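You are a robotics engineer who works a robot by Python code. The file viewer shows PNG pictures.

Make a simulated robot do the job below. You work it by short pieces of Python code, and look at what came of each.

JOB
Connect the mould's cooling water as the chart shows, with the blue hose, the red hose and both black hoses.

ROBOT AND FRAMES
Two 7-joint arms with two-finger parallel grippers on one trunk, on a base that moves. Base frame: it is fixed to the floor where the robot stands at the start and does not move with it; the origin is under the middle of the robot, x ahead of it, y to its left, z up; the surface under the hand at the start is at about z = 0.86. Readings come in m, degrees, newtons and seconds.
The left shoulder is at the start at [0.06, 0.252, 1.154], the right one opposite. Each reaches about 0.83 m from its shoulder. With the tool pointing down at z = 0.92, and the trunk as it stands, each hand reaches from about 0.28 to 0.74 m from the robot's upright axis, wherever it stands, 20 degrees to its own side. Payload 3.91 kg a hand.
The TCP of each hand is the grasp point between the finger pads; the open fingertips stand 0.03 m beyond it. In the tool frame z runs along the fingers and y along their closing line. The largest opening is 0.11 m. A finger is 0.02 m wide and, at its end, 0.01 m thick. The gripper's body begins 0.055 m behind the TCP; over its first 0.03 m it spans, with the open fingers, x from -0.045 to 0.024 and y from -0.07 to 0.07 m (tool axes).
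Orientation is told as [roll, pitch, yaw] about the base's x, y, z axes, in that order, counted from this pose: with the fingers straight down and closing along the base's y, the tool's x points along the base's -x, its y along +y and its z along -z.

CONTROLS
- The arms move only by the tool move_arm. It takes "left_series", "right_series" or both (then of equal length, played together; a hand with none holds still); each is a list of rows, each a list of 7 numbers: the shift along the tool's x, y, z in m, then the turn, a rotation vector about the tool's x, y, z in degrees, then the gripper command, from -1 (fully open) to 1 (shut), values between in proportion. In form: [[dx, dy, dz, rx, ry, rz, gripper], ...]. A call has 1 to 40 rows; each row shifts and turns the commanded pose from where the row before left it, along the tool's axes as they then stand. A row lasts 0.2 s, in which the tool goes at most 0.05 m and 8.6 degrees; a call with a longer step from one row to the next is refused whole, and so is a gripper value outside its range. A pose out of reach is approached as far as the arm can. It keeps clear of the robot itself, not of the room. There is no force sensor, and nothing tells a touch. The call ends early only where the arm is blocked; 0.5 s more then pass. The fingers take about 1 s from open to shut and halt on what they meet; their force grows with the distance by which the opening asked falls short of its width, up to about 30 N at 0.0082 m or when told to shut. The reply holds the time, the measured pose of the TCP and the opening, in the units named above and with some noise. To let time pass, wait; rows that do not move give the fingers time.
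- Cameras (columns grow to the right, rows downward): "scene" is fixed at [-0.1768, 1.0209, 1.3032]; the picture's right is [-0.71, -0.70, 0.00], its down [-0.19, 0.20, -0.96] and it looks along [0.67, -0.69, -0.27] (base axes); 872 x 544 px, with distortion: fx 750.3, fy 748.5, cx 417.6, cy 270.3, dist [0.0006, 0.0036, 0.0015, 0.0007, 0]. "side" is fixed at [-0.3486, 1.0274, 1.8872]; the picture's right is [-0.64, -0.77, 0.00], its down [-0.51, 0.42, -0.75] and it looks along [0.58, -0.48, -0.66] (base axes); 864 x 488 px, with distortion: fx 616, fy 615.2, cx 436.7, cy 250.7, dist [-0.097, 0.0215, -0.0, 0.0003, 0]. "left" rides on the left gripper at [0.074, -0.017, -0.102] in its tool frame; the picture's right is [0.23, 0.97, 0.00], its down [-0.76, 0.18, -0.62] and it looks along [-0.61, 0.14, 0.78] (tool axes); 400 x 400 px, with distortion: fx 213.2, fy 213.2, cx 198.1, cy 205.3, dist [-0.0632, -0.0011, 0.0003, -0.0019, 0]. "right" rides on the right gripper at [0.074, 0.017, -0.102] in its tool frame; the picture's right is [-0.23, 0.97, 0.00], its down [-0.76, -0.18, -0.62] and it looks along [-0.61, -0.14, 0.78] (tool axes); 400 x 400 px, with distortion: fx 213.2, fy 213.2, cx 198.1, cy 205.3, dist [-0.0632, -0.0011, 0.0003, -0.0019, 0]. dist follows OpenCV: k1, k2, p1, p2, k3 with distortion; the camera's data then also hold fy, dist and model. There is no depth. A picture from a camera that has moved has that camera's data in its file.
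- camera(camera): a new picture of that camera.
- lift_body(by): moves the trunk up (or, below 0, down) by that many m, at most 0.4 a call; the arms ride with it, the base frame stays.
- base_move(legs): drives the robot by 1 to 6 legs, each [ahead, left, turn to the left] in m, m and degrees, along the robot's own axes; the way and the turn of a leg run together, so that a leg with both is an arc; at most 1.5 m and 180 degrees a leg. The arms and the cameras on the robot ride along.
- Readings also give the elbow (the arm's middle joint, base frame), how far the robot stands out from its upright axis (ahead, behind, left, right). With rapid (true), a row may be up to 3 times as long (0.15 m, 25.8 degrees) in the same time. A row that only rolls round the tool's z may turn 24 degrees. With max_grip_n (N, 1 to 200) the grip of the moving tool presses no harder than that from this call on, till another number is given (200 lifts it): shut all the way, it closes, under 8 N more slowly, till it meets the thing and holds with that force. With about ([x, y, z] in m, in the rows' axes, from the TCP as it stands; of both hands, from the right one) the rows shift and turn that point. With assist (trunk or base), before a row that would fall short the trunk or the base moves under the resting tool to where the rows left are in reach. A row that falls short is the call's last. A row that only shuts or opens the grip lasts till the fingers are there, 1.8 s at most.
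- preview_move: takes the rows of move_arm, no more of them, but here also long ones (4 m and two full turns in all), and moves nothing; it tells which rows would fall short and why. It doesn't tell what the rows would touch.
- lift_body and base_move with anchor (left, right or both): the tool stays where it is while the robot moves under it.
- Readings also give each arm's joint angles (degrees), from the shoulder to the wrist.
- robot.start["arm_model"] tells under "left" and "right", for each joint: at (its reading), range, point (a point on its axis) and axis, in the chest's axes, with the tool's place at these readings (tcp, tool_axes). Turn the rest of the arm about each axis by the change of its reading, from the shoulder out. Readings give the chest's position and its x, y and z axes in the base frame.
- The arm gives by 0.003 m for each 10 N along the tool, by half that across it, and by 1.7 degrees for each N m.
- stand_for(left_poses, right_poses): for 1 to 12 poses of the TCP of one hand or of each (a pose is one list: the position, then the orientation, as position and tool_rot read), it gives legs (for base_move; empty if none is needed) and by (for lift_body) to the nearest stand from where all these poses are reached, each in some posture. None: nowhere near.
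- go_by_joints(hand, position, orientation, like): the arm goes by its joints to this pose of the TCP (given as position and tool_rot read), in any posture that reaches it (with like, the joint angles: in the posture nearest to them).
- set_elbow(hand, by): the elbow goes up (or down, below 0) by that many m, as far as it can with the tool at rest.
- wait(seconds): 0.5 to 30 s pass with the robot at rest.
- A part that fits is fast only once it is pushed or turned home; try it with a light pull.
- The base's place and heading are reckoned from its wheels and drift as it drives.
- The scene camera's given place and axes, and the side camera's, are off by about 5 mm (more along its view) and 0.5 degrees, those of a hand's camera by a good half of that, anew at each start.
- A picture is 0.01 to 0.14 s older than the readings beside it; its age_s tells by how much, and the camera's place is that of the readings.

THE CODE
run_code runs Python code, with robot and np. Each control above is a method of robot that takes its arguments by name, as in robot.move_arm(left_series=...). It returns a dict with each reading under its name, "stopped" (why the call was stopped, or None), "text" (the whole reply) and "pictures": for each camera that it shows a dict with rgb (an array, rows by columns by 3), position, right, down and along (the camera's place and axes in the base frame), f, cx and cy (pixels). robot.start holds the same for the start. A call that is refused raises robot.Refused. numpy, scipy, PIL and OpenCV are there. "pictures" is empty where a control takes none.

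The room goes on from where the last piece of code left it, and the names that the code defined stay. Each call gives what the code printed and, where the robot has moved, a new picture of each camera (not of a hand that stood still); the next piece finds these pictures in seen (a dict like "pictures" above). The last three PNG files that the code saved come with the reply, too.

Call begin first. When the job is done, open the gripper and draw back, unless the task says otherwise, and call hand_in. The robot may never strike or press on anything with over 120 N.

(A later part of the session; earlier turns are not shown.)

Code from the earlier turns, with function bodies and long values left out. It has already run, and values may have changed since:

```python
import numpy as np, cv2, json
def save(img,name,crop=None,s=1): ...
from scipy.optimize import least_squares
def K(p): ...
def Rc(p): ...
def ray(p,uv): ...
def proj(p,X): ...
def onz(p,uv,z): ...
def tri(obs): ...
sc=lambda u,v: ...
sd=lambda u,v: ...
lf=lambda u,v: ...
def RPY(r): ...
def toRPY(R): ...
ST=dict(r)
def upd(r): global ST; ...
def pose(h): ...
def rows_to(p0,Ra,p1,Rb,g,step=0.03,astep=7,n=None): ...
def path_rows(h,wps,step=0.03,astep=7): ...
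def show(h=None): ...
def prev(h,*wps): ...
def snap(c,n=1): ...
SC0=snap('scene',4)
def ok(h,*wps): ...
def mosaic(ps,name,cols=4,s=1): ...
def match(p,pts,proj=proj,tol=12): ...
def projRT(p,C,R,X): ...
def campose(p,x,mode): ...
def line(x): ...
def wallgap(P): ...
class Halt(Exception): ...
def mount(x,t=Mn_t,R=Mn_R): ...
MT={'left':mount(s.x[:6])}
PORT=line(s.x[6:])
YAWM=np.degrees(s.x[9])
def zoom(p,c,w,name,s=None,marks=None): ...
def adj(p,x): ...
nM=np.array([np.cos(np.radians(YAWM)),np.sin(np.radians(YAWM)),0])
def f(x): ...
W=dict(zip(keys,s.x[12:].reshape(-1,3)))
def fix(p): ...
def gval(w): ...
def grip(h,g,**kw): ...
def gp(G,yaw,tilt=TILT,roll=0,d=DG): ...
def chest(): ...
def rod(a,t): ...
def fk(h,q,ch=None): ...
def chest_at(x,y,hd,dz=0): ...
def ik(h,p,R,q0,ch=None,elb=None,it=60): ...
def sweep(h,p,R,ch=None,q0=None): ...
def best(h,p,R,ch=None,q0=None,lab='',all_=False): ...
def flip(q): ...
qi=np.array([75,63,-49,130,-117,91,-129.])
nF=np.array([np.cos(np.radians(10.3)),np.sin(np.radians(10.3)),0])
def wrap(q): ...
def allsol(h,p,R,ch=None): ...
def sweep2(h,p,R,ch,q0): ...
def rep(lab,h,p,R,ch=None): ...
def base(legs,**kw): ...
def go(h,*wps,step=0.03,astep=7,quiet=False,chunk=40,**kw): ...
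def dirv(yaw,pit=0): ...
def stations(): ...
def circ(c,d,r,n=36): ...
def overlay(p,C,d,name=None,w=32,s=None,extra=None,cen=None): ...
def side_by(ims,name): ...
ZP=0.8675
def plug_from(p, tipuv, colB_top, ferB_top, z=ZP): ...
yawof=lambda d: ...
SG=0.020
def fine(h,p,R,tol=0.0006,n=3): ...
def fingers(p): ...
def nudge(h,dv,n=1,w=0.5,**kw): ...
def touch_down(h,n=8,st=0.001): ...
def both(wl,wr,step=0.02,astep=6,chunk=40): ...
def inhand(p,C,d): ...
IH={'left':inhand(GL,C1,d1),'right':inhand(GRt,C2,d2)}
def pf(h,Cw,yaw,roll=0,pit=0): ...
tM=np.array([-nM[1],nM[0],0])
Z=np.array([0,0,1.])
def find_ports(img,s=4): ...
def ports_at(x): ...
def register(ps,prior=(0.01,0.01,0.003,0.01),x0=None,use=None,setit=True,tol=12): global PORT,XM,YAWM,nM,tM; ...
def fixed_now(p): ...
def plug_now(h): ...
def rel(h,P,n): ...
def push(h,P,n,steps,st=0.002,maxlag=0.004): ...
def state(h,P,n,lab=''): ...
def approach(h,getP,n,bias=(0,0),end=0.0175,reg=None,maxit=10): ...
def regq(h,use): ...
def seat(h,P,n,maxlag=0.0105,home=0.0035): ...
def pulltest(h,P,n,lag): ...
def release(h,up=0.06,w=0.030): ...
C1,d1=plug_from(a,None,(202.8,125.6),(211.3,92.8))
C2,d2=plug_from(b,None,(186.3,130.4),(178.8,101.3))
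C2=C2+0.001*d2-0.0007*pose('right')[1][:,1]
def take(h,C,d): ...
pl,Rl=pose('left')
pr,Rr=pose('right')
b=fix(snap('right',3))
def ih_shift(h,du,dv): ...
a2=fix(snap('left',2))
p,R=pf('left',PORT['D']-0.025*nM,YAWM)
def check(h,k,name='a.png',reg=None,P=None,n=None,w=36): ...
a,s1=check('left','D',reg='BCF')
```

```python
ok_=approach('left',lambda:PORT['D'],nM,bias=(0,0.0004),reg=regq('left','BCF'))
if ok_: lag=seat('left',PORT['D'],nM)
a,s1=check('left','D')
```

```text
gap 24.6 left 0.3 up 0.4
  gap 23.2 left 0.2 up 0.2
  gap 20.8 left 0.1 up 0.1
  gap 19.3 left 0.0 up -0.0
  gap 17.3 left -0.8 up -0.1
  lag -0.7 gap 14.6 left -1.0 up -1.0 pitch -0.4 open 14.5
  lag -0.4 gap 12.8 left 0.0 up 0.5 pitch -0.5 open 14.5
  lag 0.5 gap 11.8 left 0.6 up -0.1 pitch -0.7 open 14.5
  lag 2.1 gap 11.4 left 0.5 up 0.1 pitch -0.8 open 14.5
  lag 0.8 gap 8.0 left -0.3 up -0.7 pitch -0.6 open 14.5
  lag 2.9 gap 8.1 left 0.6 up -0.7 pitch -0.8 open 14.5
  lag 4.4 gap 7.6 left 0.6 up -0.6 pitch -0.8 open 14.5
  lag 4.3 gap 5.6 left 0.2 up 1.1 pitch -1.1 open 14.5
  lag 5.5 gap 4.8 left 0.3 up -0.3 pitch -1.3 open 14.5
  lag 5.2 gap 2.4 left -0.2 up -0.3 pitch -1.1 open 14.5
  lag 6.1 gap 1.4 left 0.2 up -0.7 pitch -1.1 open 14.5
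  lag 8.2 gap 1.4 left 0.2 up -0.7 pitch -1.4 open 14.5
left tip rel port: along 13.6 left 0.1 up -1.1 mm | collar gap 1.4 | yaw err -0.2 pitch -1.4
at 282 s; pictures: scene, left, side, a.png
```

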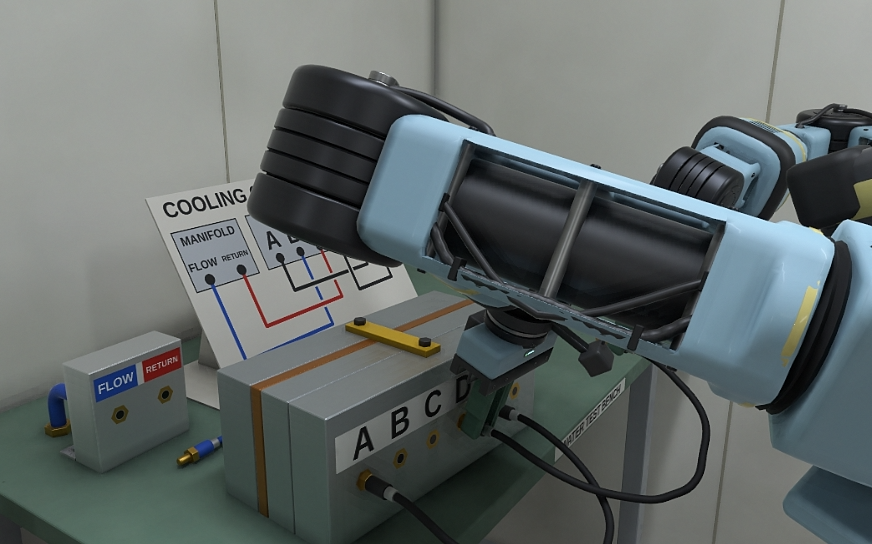

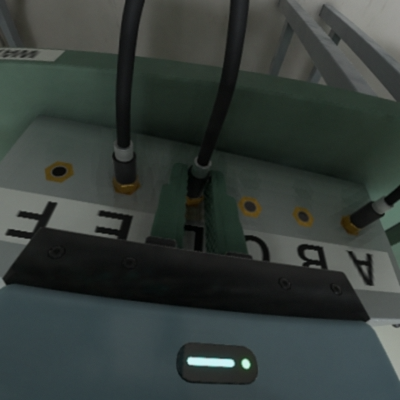

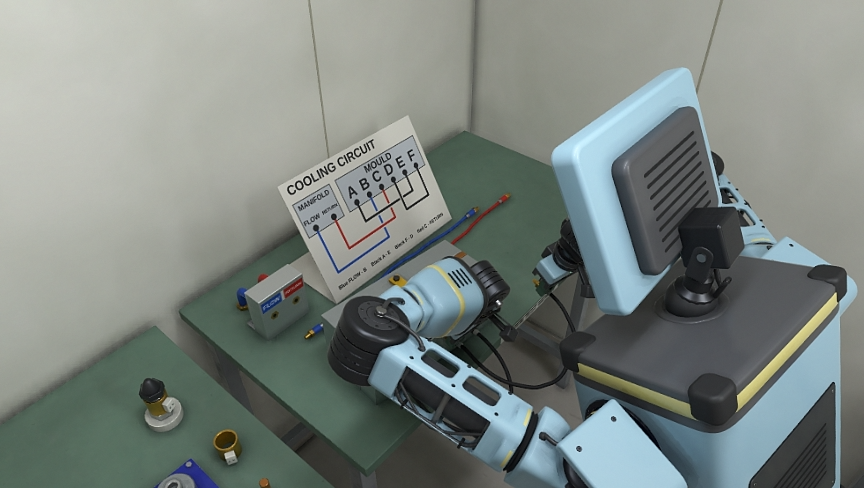

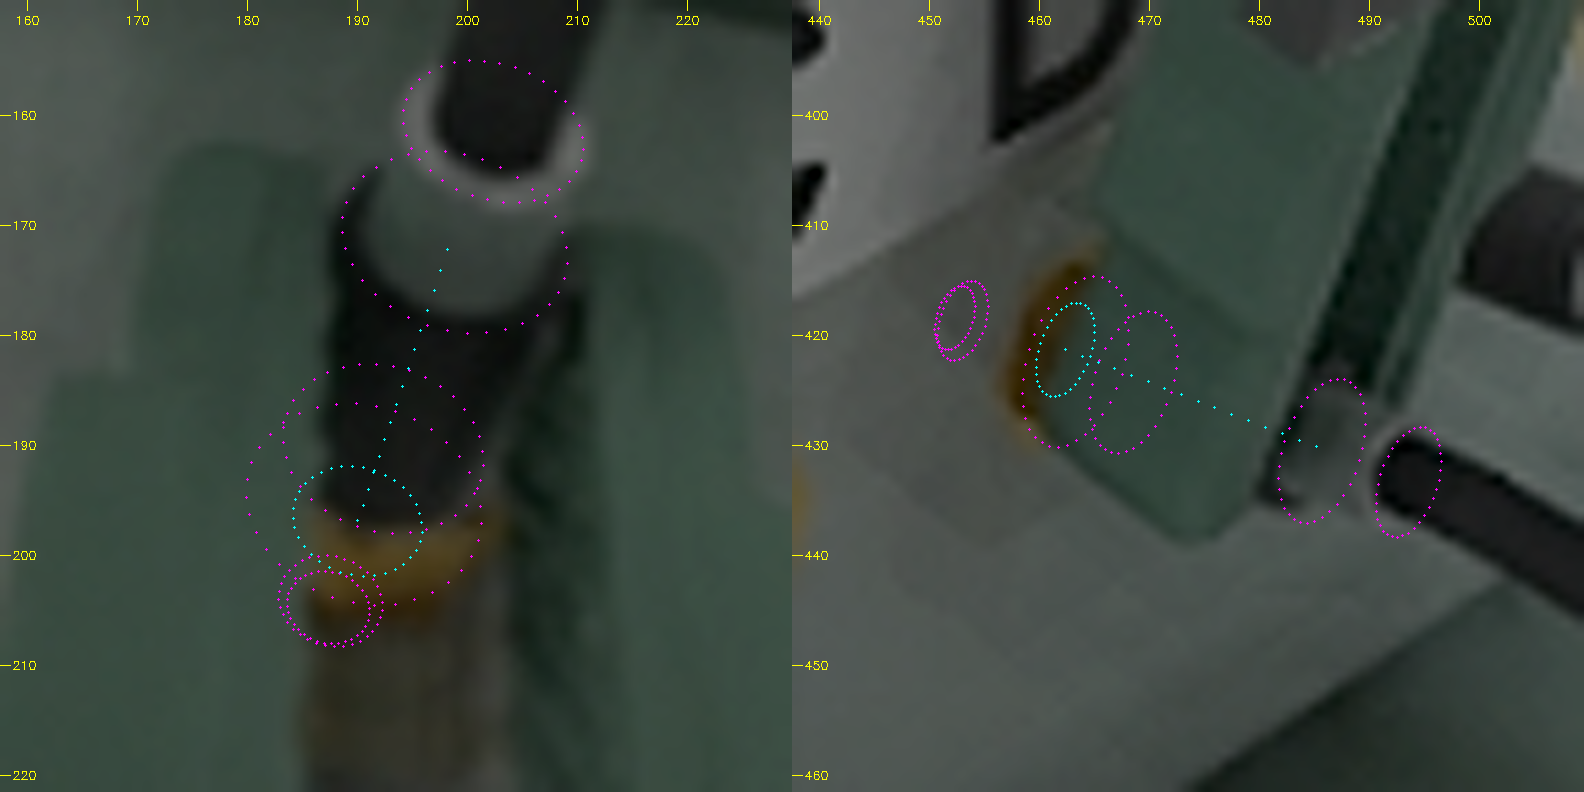

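```python
if not pulltest('left',PORT['D'],nM,lag): raise Halt('out')
release('left');go('left',([0.24,0.56,1.08],[0,-10,4]),([0.36,0.64,1.16],[0,0,10]),step=0.02)
VR=[]
for off in [-0.045*nM-0.05*tM+0.03*Z,-0.04*nM-0.04*tM+0.005*Z,-0.035*nM]:
    go('right',pf('right',PORT['F']+off,YAWM),step=0.015,quiet=True);VR.append(fix(snap('right',2)))
for p in VR:
    try: register([p],setit=False,use='BCF',prior=(0.003,0.003,0.002,0.002))
    except Exception as e: print(e)
register(VR,use='BCF',prior=(0.01,0.01,0.002,0.003))
p,R=pf('right',PORT['F']-0.025*nM,YAWM);go('right',(p,R),step=0.008);fine('right',p,R,tol=0.001,n=2)
a,s1=check('right','F')
print(match(a,PORT),proj(a,PORT['C']))
```

```text
home gap 1.4 left 0.2 up -0.7 pitch -1.4 open 14.5
  neutral gap 1.4 left 0.3 up -0.8 pitch -0.4 open 14.5
  pull 4mm gap 1.0 left -0.3 up -0.0 pitch 0.0 open 14.5
  neutral gap 1.1 left -0.3 up 0.1 pitch -0.6 open 14.5
held
left opening 0.0303
left [0.2463, 0.47, 1.0023] [-0.2, -19.7, 3.8] open 0.0303 q [137.9, 27.4, -110.9, 119.1, -97.0, 72.7, -84.3] elb [0.1294, 0.7564, 1.2722]
left [0.3563, 0.6375, 1.16] [0.0, -0.3, 10.0] open 0.0303 q [145.2, 34.9, -106.2, 73.5, -67.2, 98.4, -133.3] elb [0.0967, 0.796, 1.2919]
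  MISS [0.0037 0.0025 0.    ]
reg F mm [-4.8  3.5  0.1] deg -0.02 rms px 0.02
reg F mm [-4.1  2.   0.2] deg -0.02 rms px 0.01
reg C mm [-3.5  2.8  0.6] deg -0.01 rms px 0.01
reg FFC mm [-3.9  2.7  0.5] deg -0.27 rms px 0.53
right [0.2454, 0.3693, 0.9425] [0.0, -20.0, 3.8] open 0.0143 q [115.6, 16.7, -96.5, 110.4, 68.2, -84.1, 92.2] elb [0.1714, 0.0611, 1.1532]
right fine err mm [-0.7 -0.3  0.2] rot [-0.  -0.2 -0.1]
right tip rel port: along -9.4 left 0.2 up -0.4 mm | collar gap 24.4 | yaw err -0.1 pitch -0.2
{'C': array([378.6004, 170.6442])} [378.9657 171.8274]
at 299 s; pictures: scene, right, left, side, a.png
```

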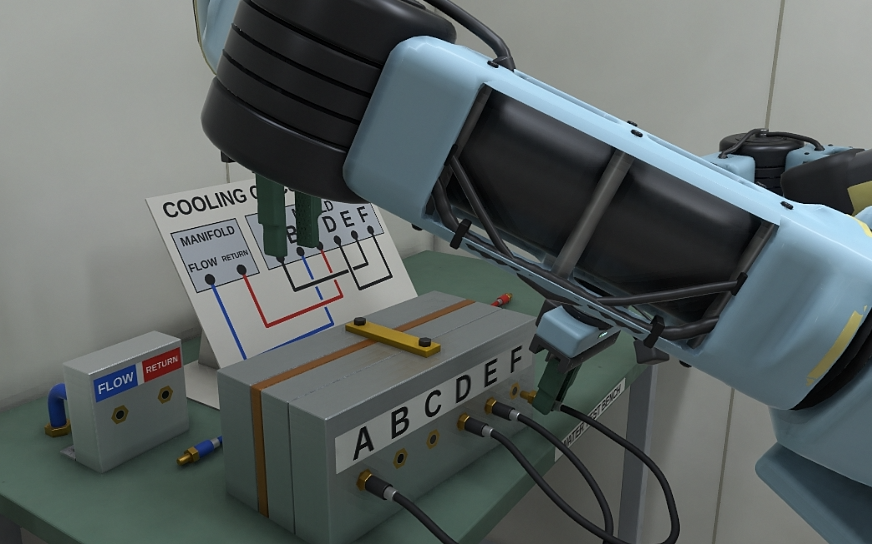

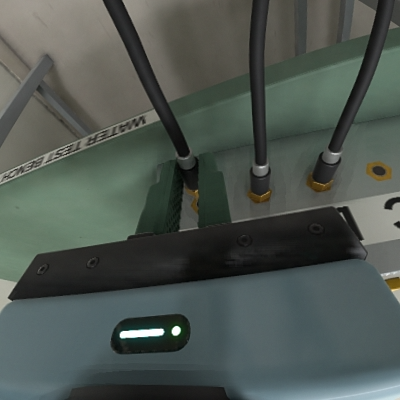

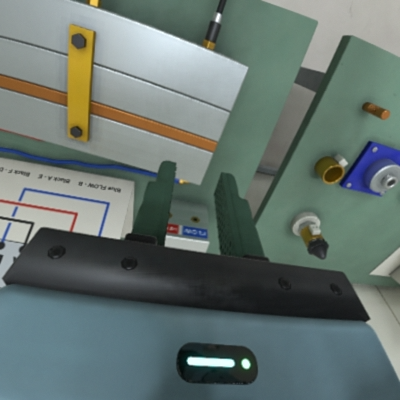

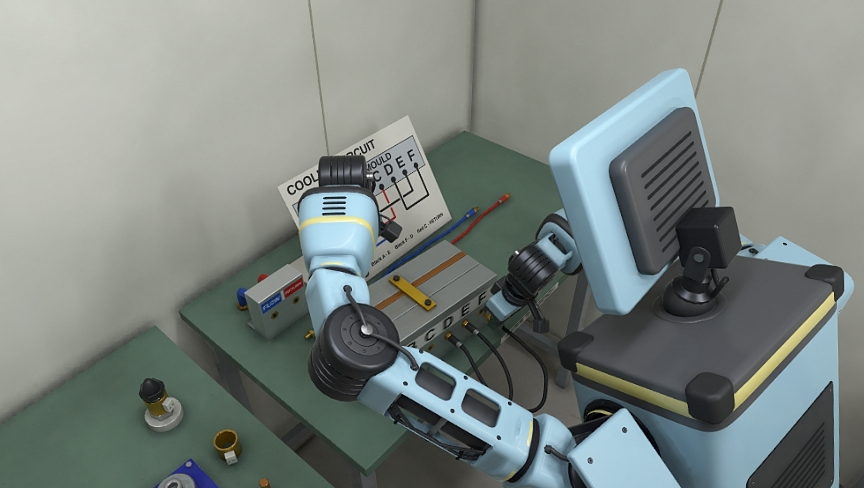

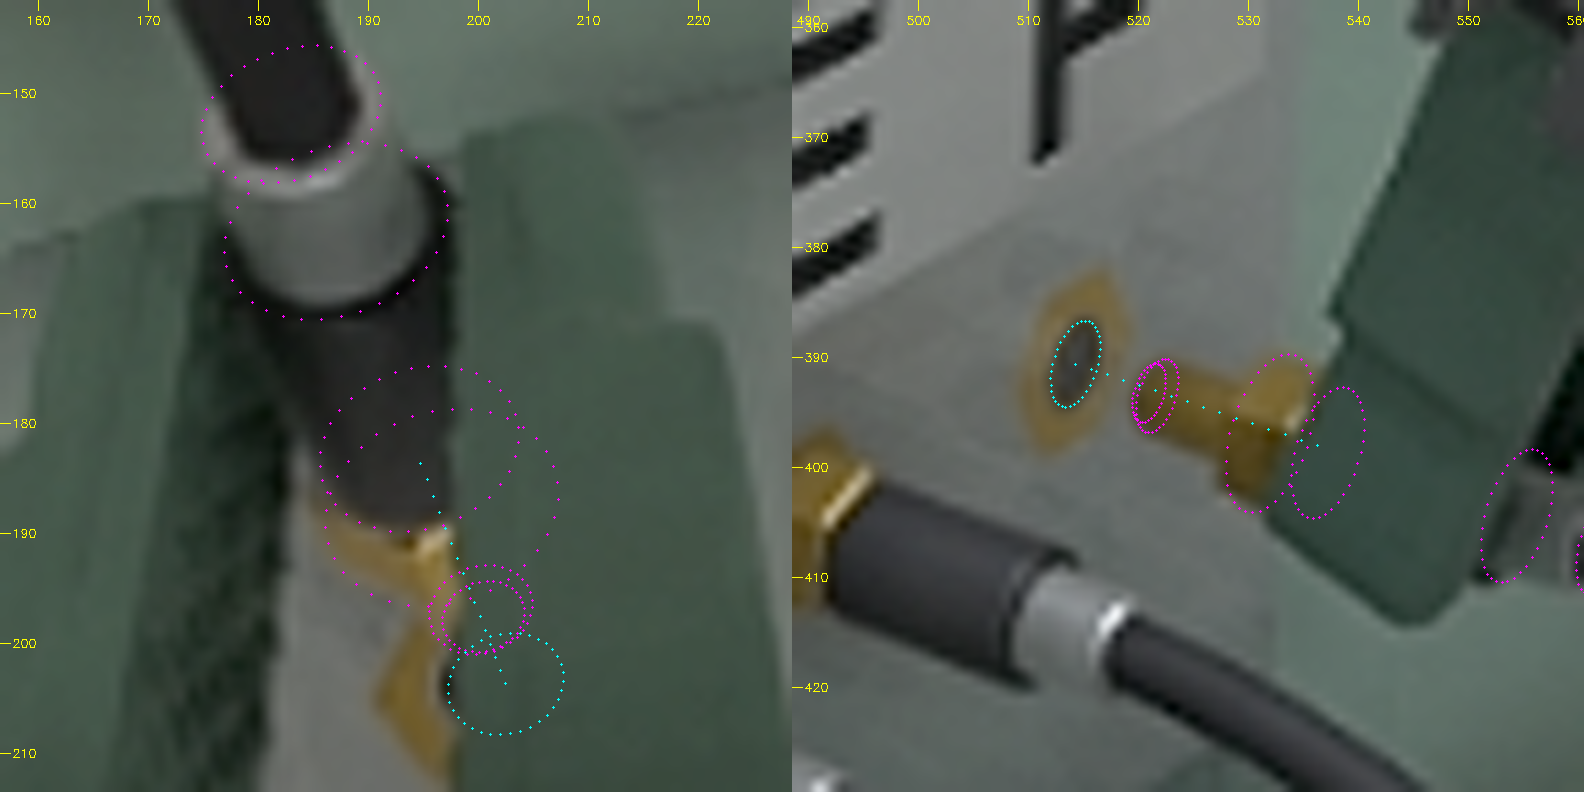

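```python
ok_=approach('right',lambda:PORT['F'],nM,bias=(0,0))
if ok_:
    lag=seat('right',PORT['F'],nM)
    a,s1=check('right','F')
    if state('right',PORT['F'],nM)<0.0035 and pulltest('right',PORT['F'],nM,lag):
        release('right');go('right',([0.26,0.30,1.1],[0,-10,-10]),step=0.02)
        s1=fixed_now(snap('scene',3));side_by([overlay(s1,PORT[k],nM,w=30,s=8) for k in 'DEF'],'b.png')
```

```text
gap 24.4 left 0.2 up -0.4
  gap 23.4 left -0.9 up 0.1
  gap 21.2 left 1.1 up 1.6
  gap 17.9 left 0.5 up -0.4
  lag 0.6 gap 16.5 left 0.8 up -0.4 pitch -0.2 open 14.3
  lag -0.5 gap 13.4 left 0.6 up -0.3 pitch -0.2 open 14.3
  lag 0.1 gap 12.0 left 0.1 up -0.2 pitch -0.1 open 14.3
  lag 1.4 gap 11.3 left -1.0 up 0.0 pitch -0.2 open 14.3
  lag 2.6 gap 10.5 left -0.1 up 1.1 pitch -0.3 open 14.3
  lag 2.1 gap 8.1 left -0.2 up 0.8 pitch -0.2 open 14.3
  lag 3.7 gap 7.6 left -0.3 up 0.9 pitch -0.3 open 14.3
  lag 3.4 gap 5.3 left -0.4 up -0.2 pitch -0.3 open 14.3
  lag 4.7 gap 4.7 left -0.0 up 0.1 pitch -0.5 open 14.3
  lag 5.3 gap 3.3 left -0.8 up 0.6 pitch -0.6 open 14.3
  lag 4.7 gap 0.7 left -0.2 up -0.2 pitch -0.5 open 14.3
  lag 5.8 gap -0.3 left -0.6 up -0.6 pitch -0.6 open 14.3
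  lag 7.7 gap -0.3 left -0.6 up -0.7 pitch -0.9 open 14.3
right tip rel port: along 15.3 left -0.6 up -0.9 mm | collar gap -0.3 | yaw err 0.0 pitch -0.9
   gap -0.3 left -0.6 up -0.7 pitch -0.9 open 14.3
  home gap -0.3 left -0.6 up -0.7 pitch -0.9 open 14.3
  neutral gap -0.4 left -0.7 up -0.8 pitch -0.1 open 14.3
  pull 4mm gap -0.0 left 0.6 up -0.5 pitch 0.6 open 14.3
  neutral gap 0.1 left 0.4 up -0.6 pitch 0.0 open 14.3
held
right opening 0.0301
right [0.253, 0.37, 0.9996] [-0.1, -20.2, 3.9] open 0.0301 q [120.6, 16.9, -92.1, 109.4, 74.6, -87.6, 89.6] elb [0.1716, 0.0597, 1.1866]
right [0.2591, 0.3001, 1.0998] [0.5, -10.0, -10.1] open 0.0301 q [128.0, 25.3, -82.9, 104.0, 94.7, -98.8, 89.4] elb [0.1491, 0.0127, 1.2296]
at 324 s; pictures: scene, right, side, a.png, b.png
```

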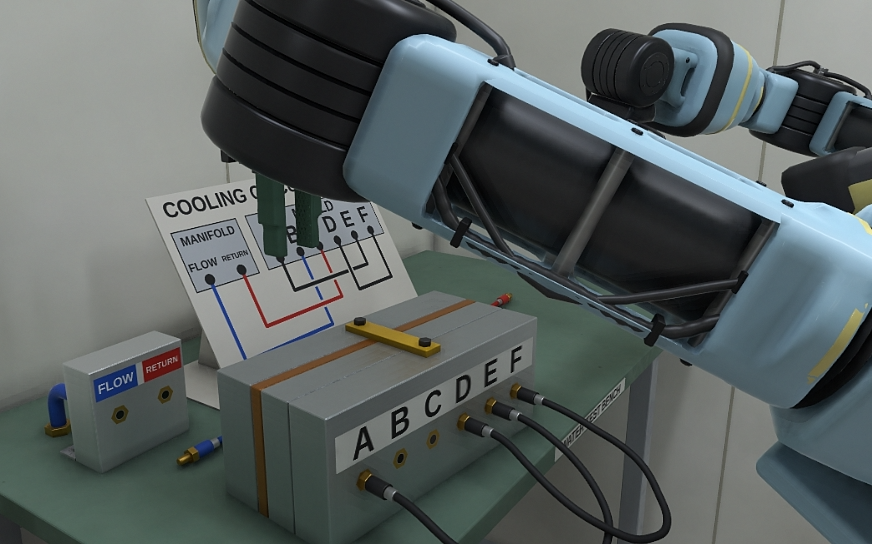

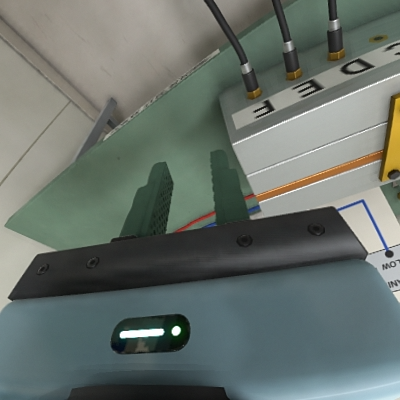

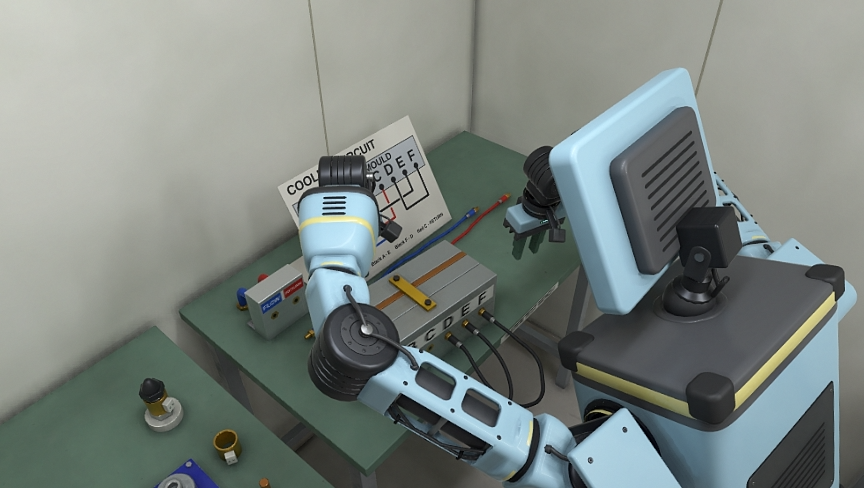

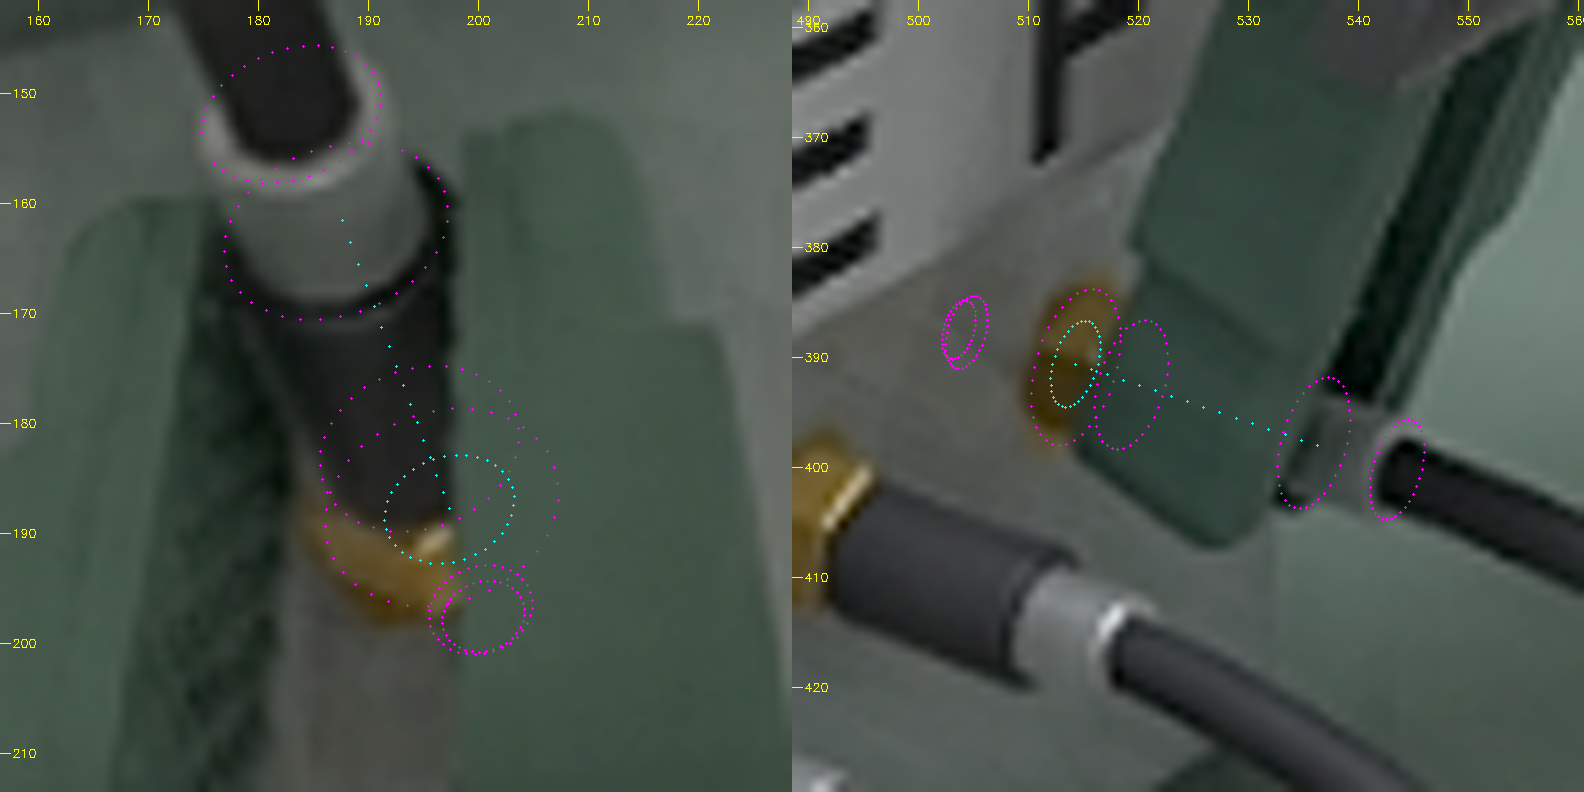

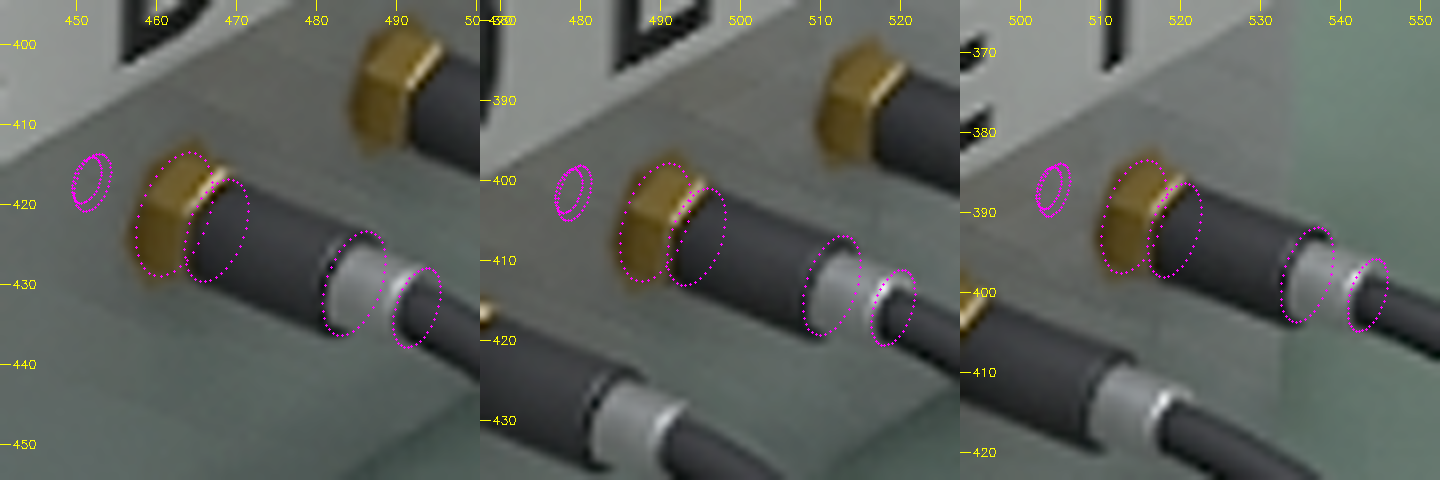

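```python
grip('left',gval(0.034));grip('right',gval(0.034))
go('left',([0.30,0.66,1.14],[0,-5,30]))
for B in [(0,0.33,0),(-0.03,0.33,0),(0,0.38,0)]:
    ch=chest_at(*B);print(B)
    best('left',*gp([0.53,0.62,0.868],101,tilt=-5),ch,[126,19,-118,96,-84,85,-5],lab=' pickL')
    best('left',*gp([0.53,0.537,0.868],101,tilt=-5),ch,[126,19,-118,96,-84,85,-5],lab=' pickLred')
    best('left',*gp(W['FLOW']-0.02*nF,10,tilt=-5),ch,qi,lab=' FLOW')
    best('right',*gp([0.642,0.10,0.868],-79),ch,lab=' pickR')
    best('right',*gp([0.63,0.0,0.868],-79),ch,lab=' pickRred')
base([[0.205,-0.04,0]]);show()
a=fix(snap('left',2));save(a['rgb'],'a.png',None,2.5)
```

```text
left opening 0.0346
right opening 0.0344
left [0.3018, 0.6609, 1.1409] [0.0, -5.0, 30.0] open 0.0346 q [150.4, 46.0, -111.0, 94.8, -70.4, 92.6, -105.5] elb [0.0539, 0.849, 1.3003]
(0, 0.33, 0)
 pickL left [ 120.   45. -110.   94.  -90.   78.  -31.] elb [0.31 0.8  1.17] margin 37.0 j 3 elbz 1.00..1.26
 pickLred left [ 118.   35. -108.   93.  -90.   79.  -22.] elb [0.35 0.75 1.17] margin 36.0 j 6 elbz 1.00..1.28
 FLOW left [ 121.   57. -104.   89.  -89.   78. -138.] elb [0.26 0.84 1.18] margin 34.0 j 7 elbz 1.01..1.27
 pickR right [ 118.   17. -116.   60.   88.  -81.  123.] elb [0.39 0.01 1.17] margin 31.0 j 3 elbz 0.98..1.22
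 pickRred right [ 115.   32. -108.   68.   79.  -83.  118.] elb [ 0.36 -0.07  1.15] margin 32.0 j 6 elbz 0.96..1.22
(-0.03, 0.33, 0)
 pickL left [ 118.   41. -109.   85.  -89.   78.  -35.] elb [0.3  0.78 1.17] margin 37.0 j 6 elbz 1.00..1.25
 pickLred left [ 117.   32. -107.   84.  -89.   79.  -27.] elb [0.33 0.73 1.16] margin 36.0 j 6 elbz 1.01..1.26
 FLOW left [ 116.   53.  -96.   80.  -91.   81. -142.] elb [0.25 0.83 1.16] margin 30.0 j 7 elbz 1.00..1.27
 pickR right [ 116.   11. -115.   46.   90.  -81.  115.] elb [0.36 0.04 1.15] margin 32.0 j 3 elbz 1.02..1.19
 pickRred right [ 114.   26. -107.   56.   80.  -82.  111.] elb [ 0.34 -0.04  1.15] margin 33.0 j 6 elbz 0.99..1.20
(0, 0.38, 0)
 pickL left [ 119.   39. -109.   94.  -90.   78.  -25.] elb [0.33 0.82 1.17] margin 37.0 j 6 elbz 1.01..1.28
 pickLred left [ 117.   28. -106.   90.  -89.   80.  -17.] elb [0.36 0.76 1.16] margin 35.0 j 6 elbz 1.00..1.27
 FLOW left [ 121.   53. -104.   92.  -90.   78. -131.] elb [0.28 0.88 1.18] margin 37.0 j 6 elbz 1.02..1.28
 pickR right [ 118.   23. -116.   63.   87.  -80.  120.] elb [0.38 0.02 1.17] margin 31.0 j 3 elbz 0.97..1.23
 pickRred right [ 115.   37. -107.   67.   78.  -81.  113.] elb [ 0.34 -0.05  1.15] margin 34.0 j 6 elbz 0.96..1.22
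base [-0.0082, 0.3387, 0.3] chest [0.0329, 0.3368, 1.1669] out [0.562, 0.282, 0.549, 0.428]
left [0.5085, 0.6221, 1.141] [0.1, -5.0, 30.1] open 0.0346 q [150.4, 46.0, -110.9, 94.8, -70.4, 92.6, -105.5] elb [0.2596, 0.8121, 1.2992]
right [0.4659, 0.2601, 1.1012] [0.1, -9.9, -9.9] open 0.0344 q [127.9, 25.2, -83.6, 104.1, 94.7, -98.5, 89.3] elb [0.3576, -0.0268, 1.2296]
at 330 s; pictures: scene, right, left, side, a.png
```

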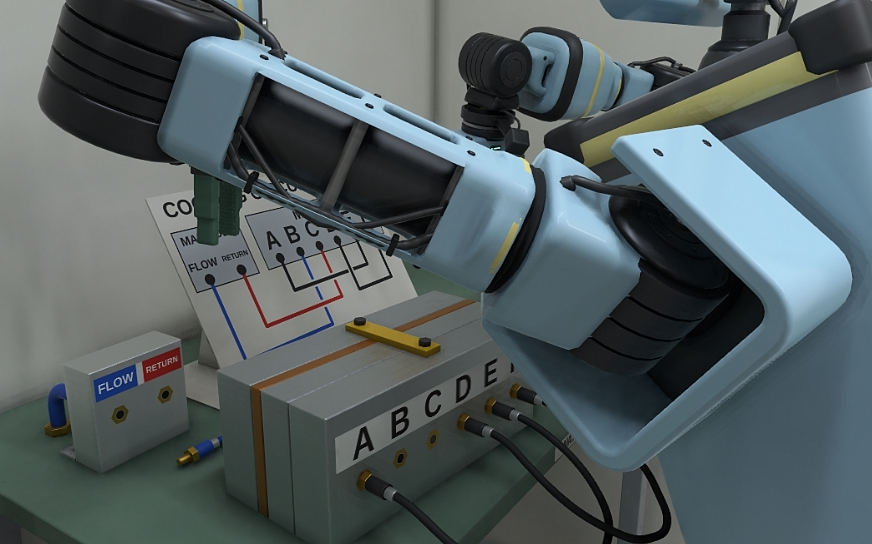

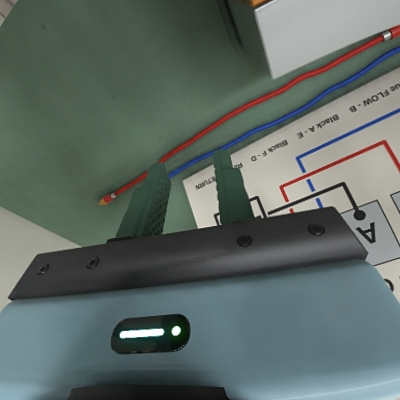

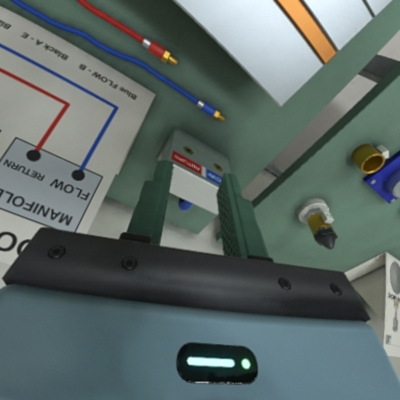

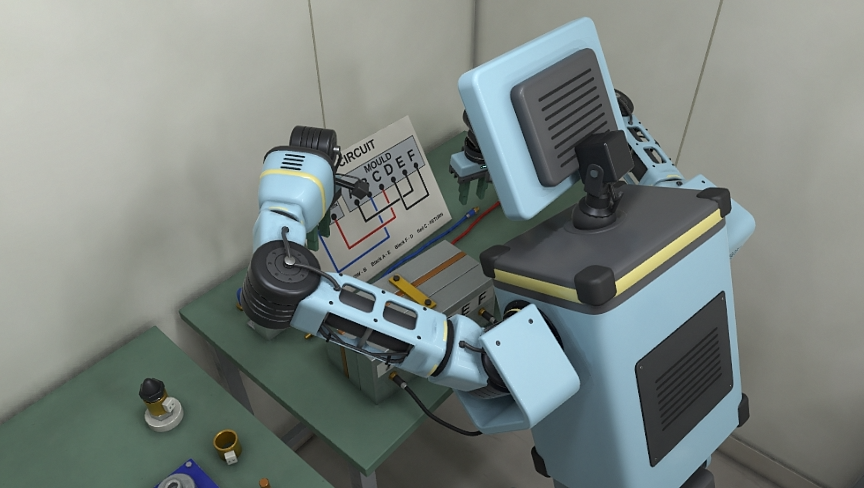

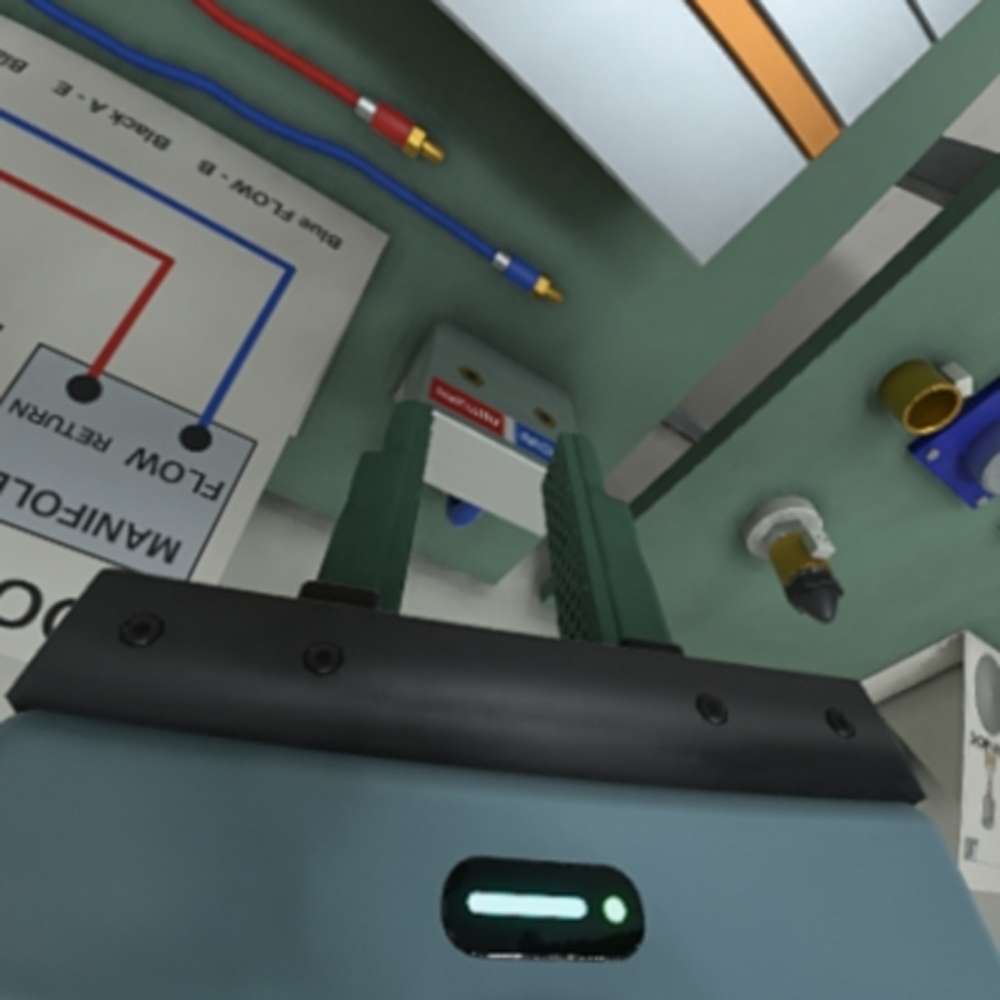

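```python
f25=lambda u,v:(u/2.5-.3,v/2.5-.3)
for k,uv,z in [('manFootR',(440,324),0.86),('chartBL',(389,235),0.86),('bluetip',(562,298),ZP),('redtip',(443,158),ZP),('mouldBL',(703,265),1.0)]: print(k,onz(a,f25(*uv),z))
grip('left',-1)
VM=[]
for v in [([0.51,0.68,1.05],[0,-10,10]),([0.51,0.70,1.01],[0,-10,10]),([0.52,0.665,0.99],[0,-5,10]),([0.52,0.71,0.985],[0,-10,-5]),([0.51,0.68,0.99],[0,-10,25]),([0.525,0.69,0.97],[0,-3,10])]:
    go('left',v,step=0.02,quiet=True);VM.append(fix(snap('left',2)));print(ST['left_position'],np.round(find_ports(VM[-1]['rgb']),1).tolist(),proj(VM[-1],[W['FLOW'],W['RET']]).round(0).tolist())
mosaic(VM,'a.png',3,1.3)
go('left',([0.52,0.67,1.05],[0,-3,10]))
```

```text
manFootR [0.5937 0.643  0.86  ]
chartBL [0.5692 0.5795 0.86  ]
bluetip [0.5178 0.6904 0.8675]
redtip [0.5091 0.5767 0.8675]
mouldBL [0.4387 0.677  1.    ]
left opening 0.11
[0.5099, 0.6787, 1.0518] [] [[210.0, 168.0], [164.0, 159.0]]
[0.5091, 0.7017, 1.0104] [[145.2, 174.2, 48.1], [198.1, 184.2, 34.4]] [[191.0, 185.0], [139.0, 175.0]]
[0.52, 0.6643, 0.9892] [[231.2, 209.2, 37.1]] [[224.0, 210.0], [170.0, 201.0]]
[0.5176, 0.7114, 0.984] [[146.9, 194.1, 48.9], [205.7, 193.9, 53.8]] [[199.0, 197.0], [141.0, 196.0]]
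[0.511, 0.6793, 0.9896] [[146.0, 183.1, 79.9], [198.6, 202.6, 39.3]] [[191.0, 203.0], [138.0, 183.0]]
[0.5239, 0.6901, 0.9704] [[151.1, 204.0, 86.3], [213.0, 214.7, 52.1]] [[204.0, 216.0], [143.0, 206.0]]
left [0.522, 0.6707, 1.0503] [0.1, -2.8, 10.2] open 0.11 q [140.4, 53.0, -110.8, 95.2, -77.4, 86.7, -130.6] elb [0.2581, 0.837, 1.2402]
at 344 s; pictures: scene, left, side, a.png
```

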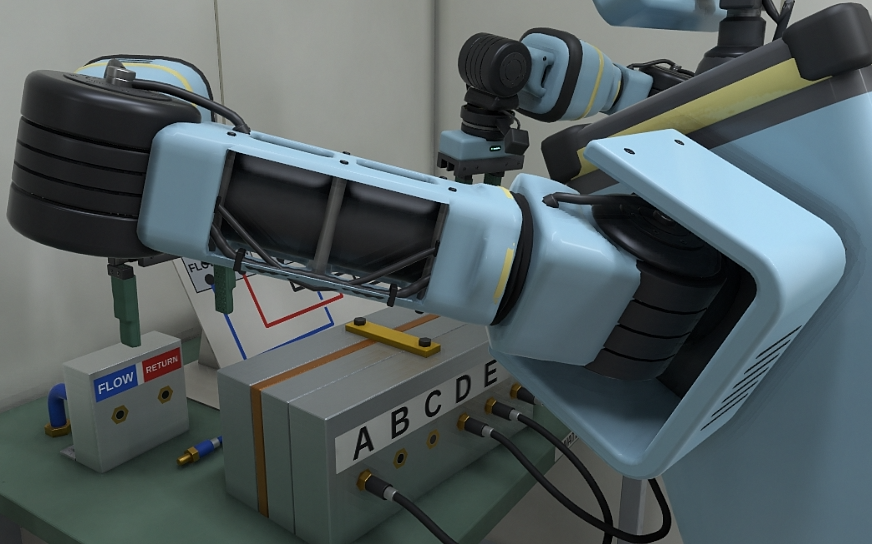

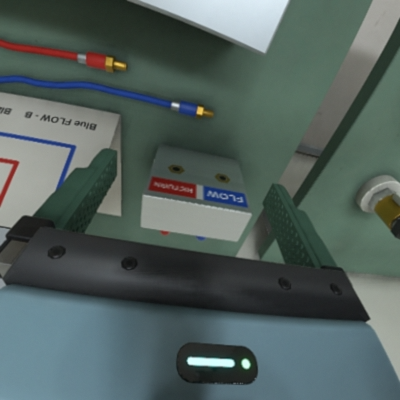

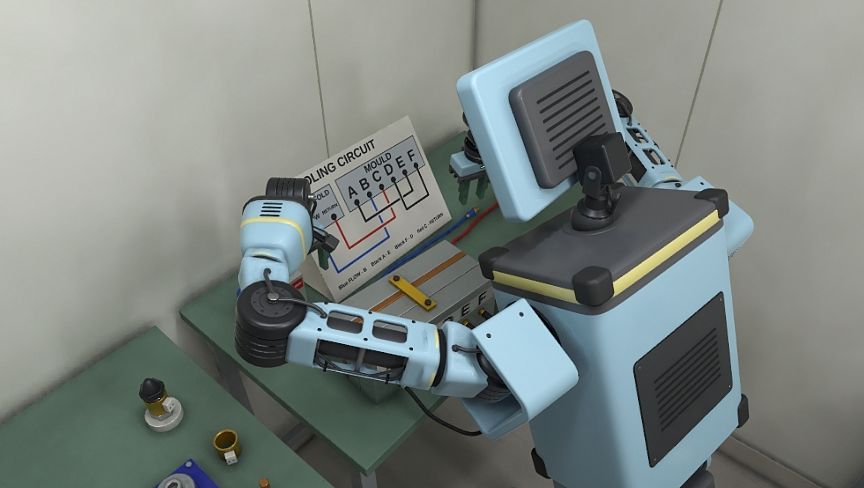

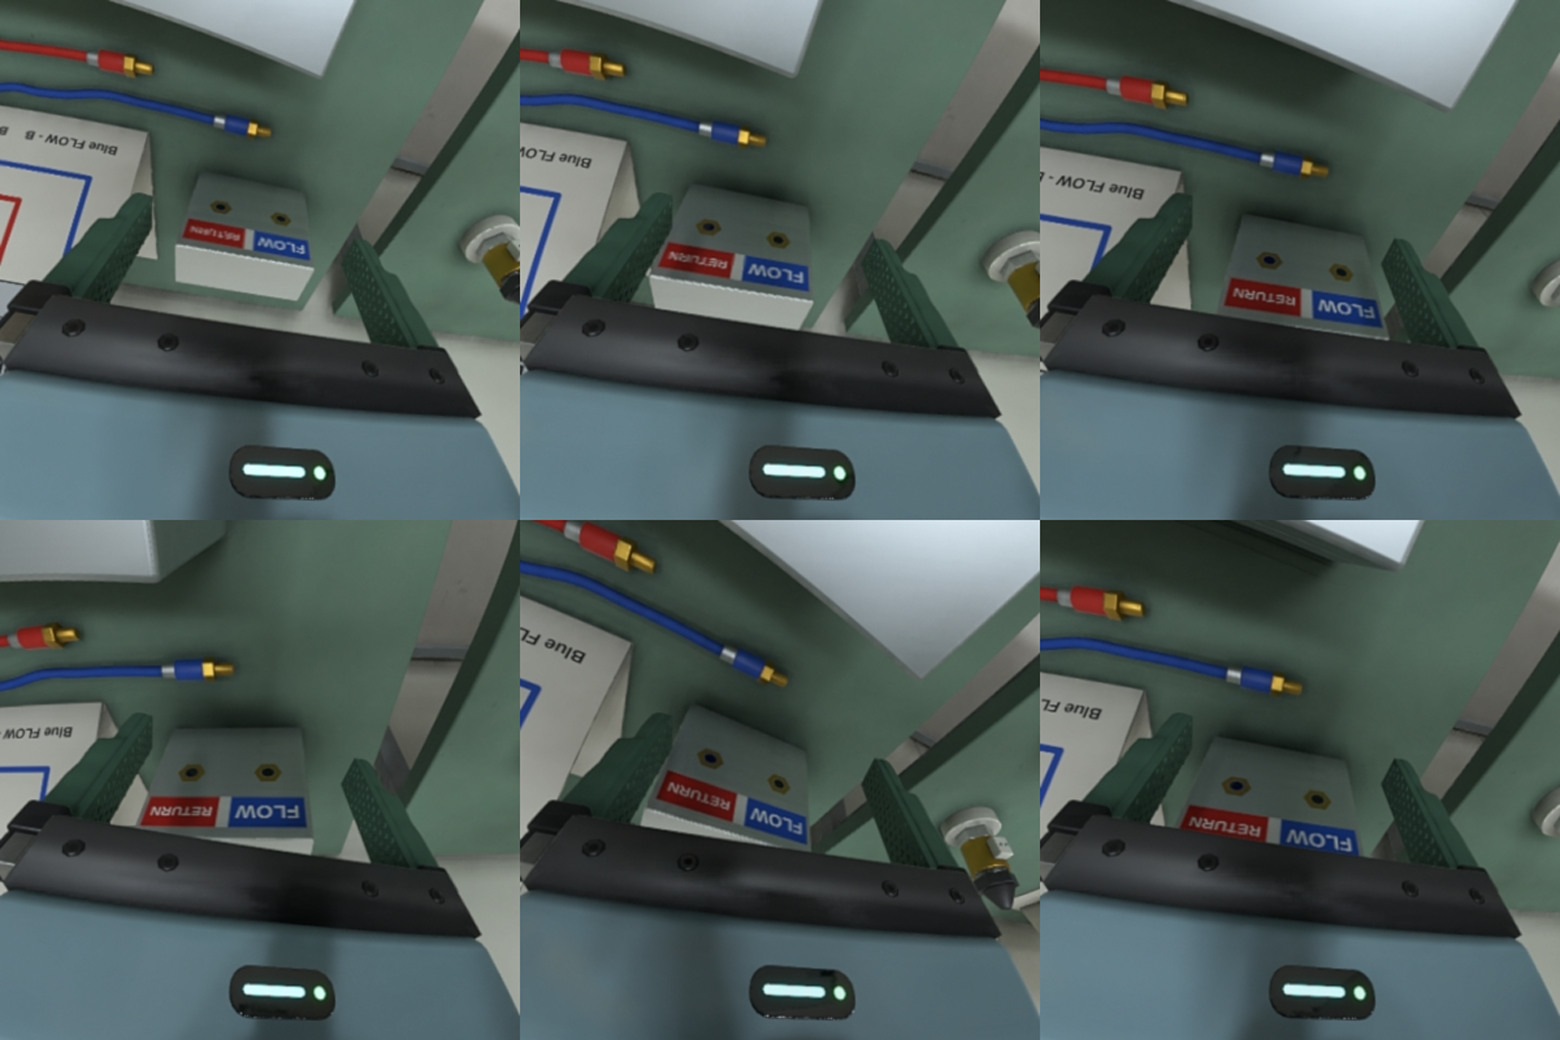

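```python
def man(x): 
    t=np.array([-np.sin(x[3]),np.cos(x[3]),0]);return {'FLOW':x[:3]+t*x[4]/2,'RET':x[:3]-t*x[4]/2}
xm0=np.r_[(W['FLOW']+W['RET'])/2+[-0.003,0.006,0],np.radians(10.3),0.06]
ob=[(p,k,uv) for p in VM for k,uv in match(p,man(xm0)).items()]
s=least_squares(lambda x:np.concatenate([proj(p,man(x)[k])-uv for p,k,uv in ob]),xm0);print(s.x,np.degrees(s.x[3]),s.fun.round(1))
s=least_squares(lambda x:np.concatenate([proj(p,man(x)[k])-uv for p,k,uv in ob]+[[(x[2]-0.919)/0.0005,(x[4]-0.06)/0.0003]]),xm0);print(s.x,np.degrees(s.x[3]),s.fun.round(1))
XF=s.x;MP=man(XF);print(MP)
a=fix(snap('left',3));save(a['rgb'],'a.png',(60,30,280,250),5)
```

```text
[0.5768 0.6973 0.9192 0.18   0.0592] 10.312689837604003 [ 0.2 -0.3  0.  -0.4  0.6 -0.5 -0.   0.1  0.4 -0.2 -0.3  0.5 -0.   0.3 -0.5  0.2 -0.4  0.2]
[0.5771 0.6973 0.9189 0.1797 0.0599] 10.294488013188975 [ 0.4 -0.2 -0.2 -0.4  0.7 -0.4  0.3  0.1  0.2 -0.2 -0.1  0.6 -0.4  0.2 -0.2  0.3 -0.7  0.2 -0.2 -0.3]
{'FLOW': array([0.5718, 0.7268, 0.9189]), 'RET': array([0.5825, 0.6679, 0.9189])}
at 344 s; pictures: a.png
```

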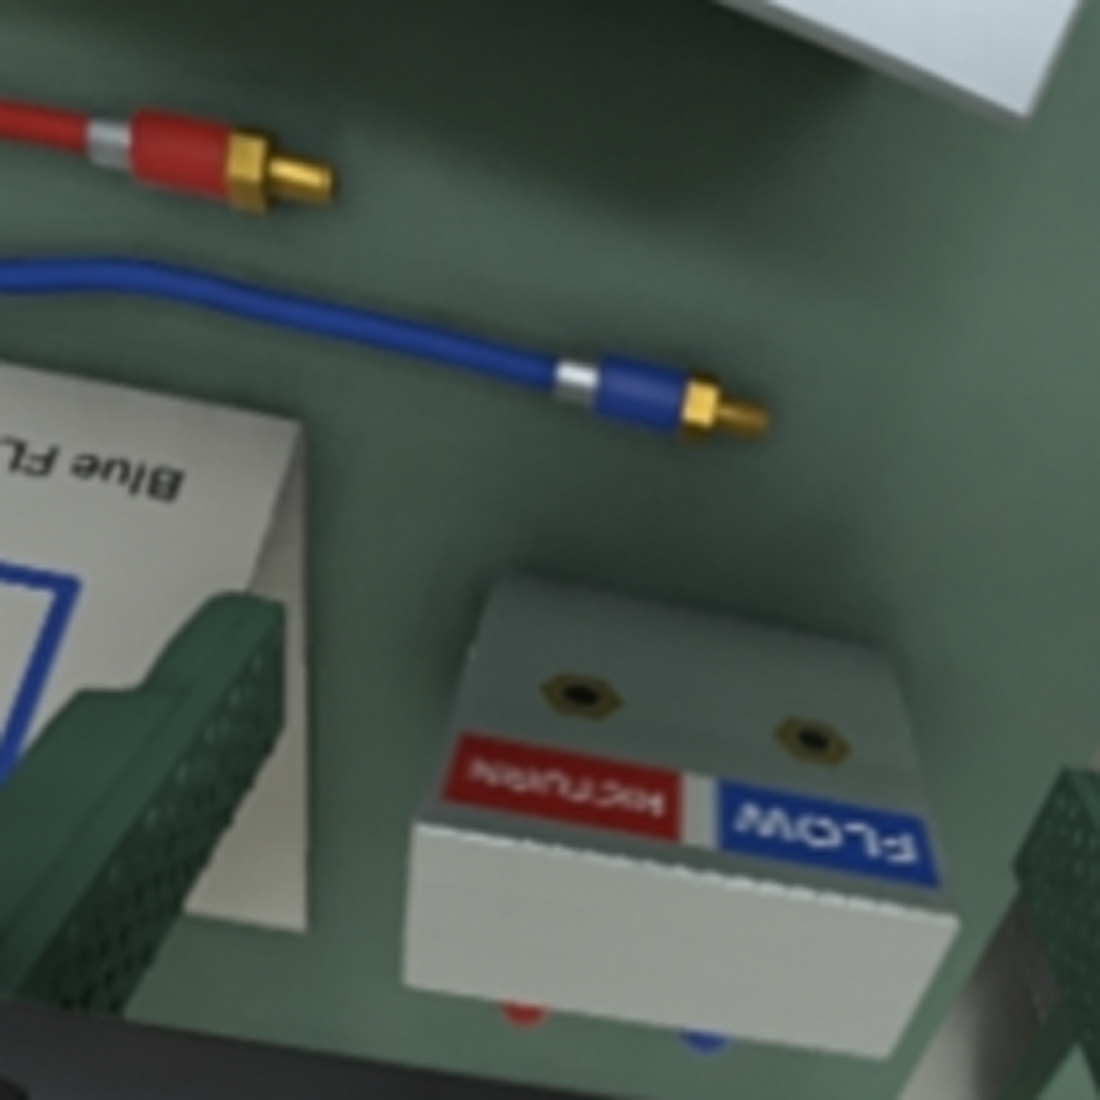

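```python
uF=dirv(np.degrees(XF[3]));vF=np.array([-uF[1],uF[0],0])
UV=lambda u,v,z:u*uF+v*vF+z*Z
uv=lambda P:np.array([P@uF,P@vF,P[2]])
o,d=ray(fix(SC0),(623,240))
for y in (0.475,0.49,0.50): print('camera housing low corner rel TCP',o+d*(y-o[1])/d[1]-[0.198,0.5005,1.0602])
grip('right',gval(0.028));grip('left',gval(0.028))
w=[([0.55,0.16,1.08],[0,-15,-50]),gp(UV(0.633,-0.005,0.96),-79.5)]
prev('right',*w,gp(UV(0.633,-0.005,0.868),-79.5))
go('right',*w,step=0.025,chunk=3)
b=fix(snap('right',3));zoom(b,(190,125),60,'a.png',8);
```

```text
camera housing low corner rel TCP [-0.0761 -0.0255  0.0906]
camera housing low corner rel TCP [-0.0845 -0.0105  0.0947]
camera housing low corner rel TCP [-0.09   -0.0005  0.0975]
right opening 0.0285
left opening 0.0276
every row is in reach
right [0.6195, 0.1159, 0.9851] [0.0, -20.2, -79.6] open 0.0285 q [117.8, 23.0, -94.1, 68.3, 76.9, -99.7, 123.9] elb [0.3703, -0.0144, 1.1716]
a.png origin 129.5 64.5 scale 8
at 352 s; pictures: scene, right, left, side, a.png
```

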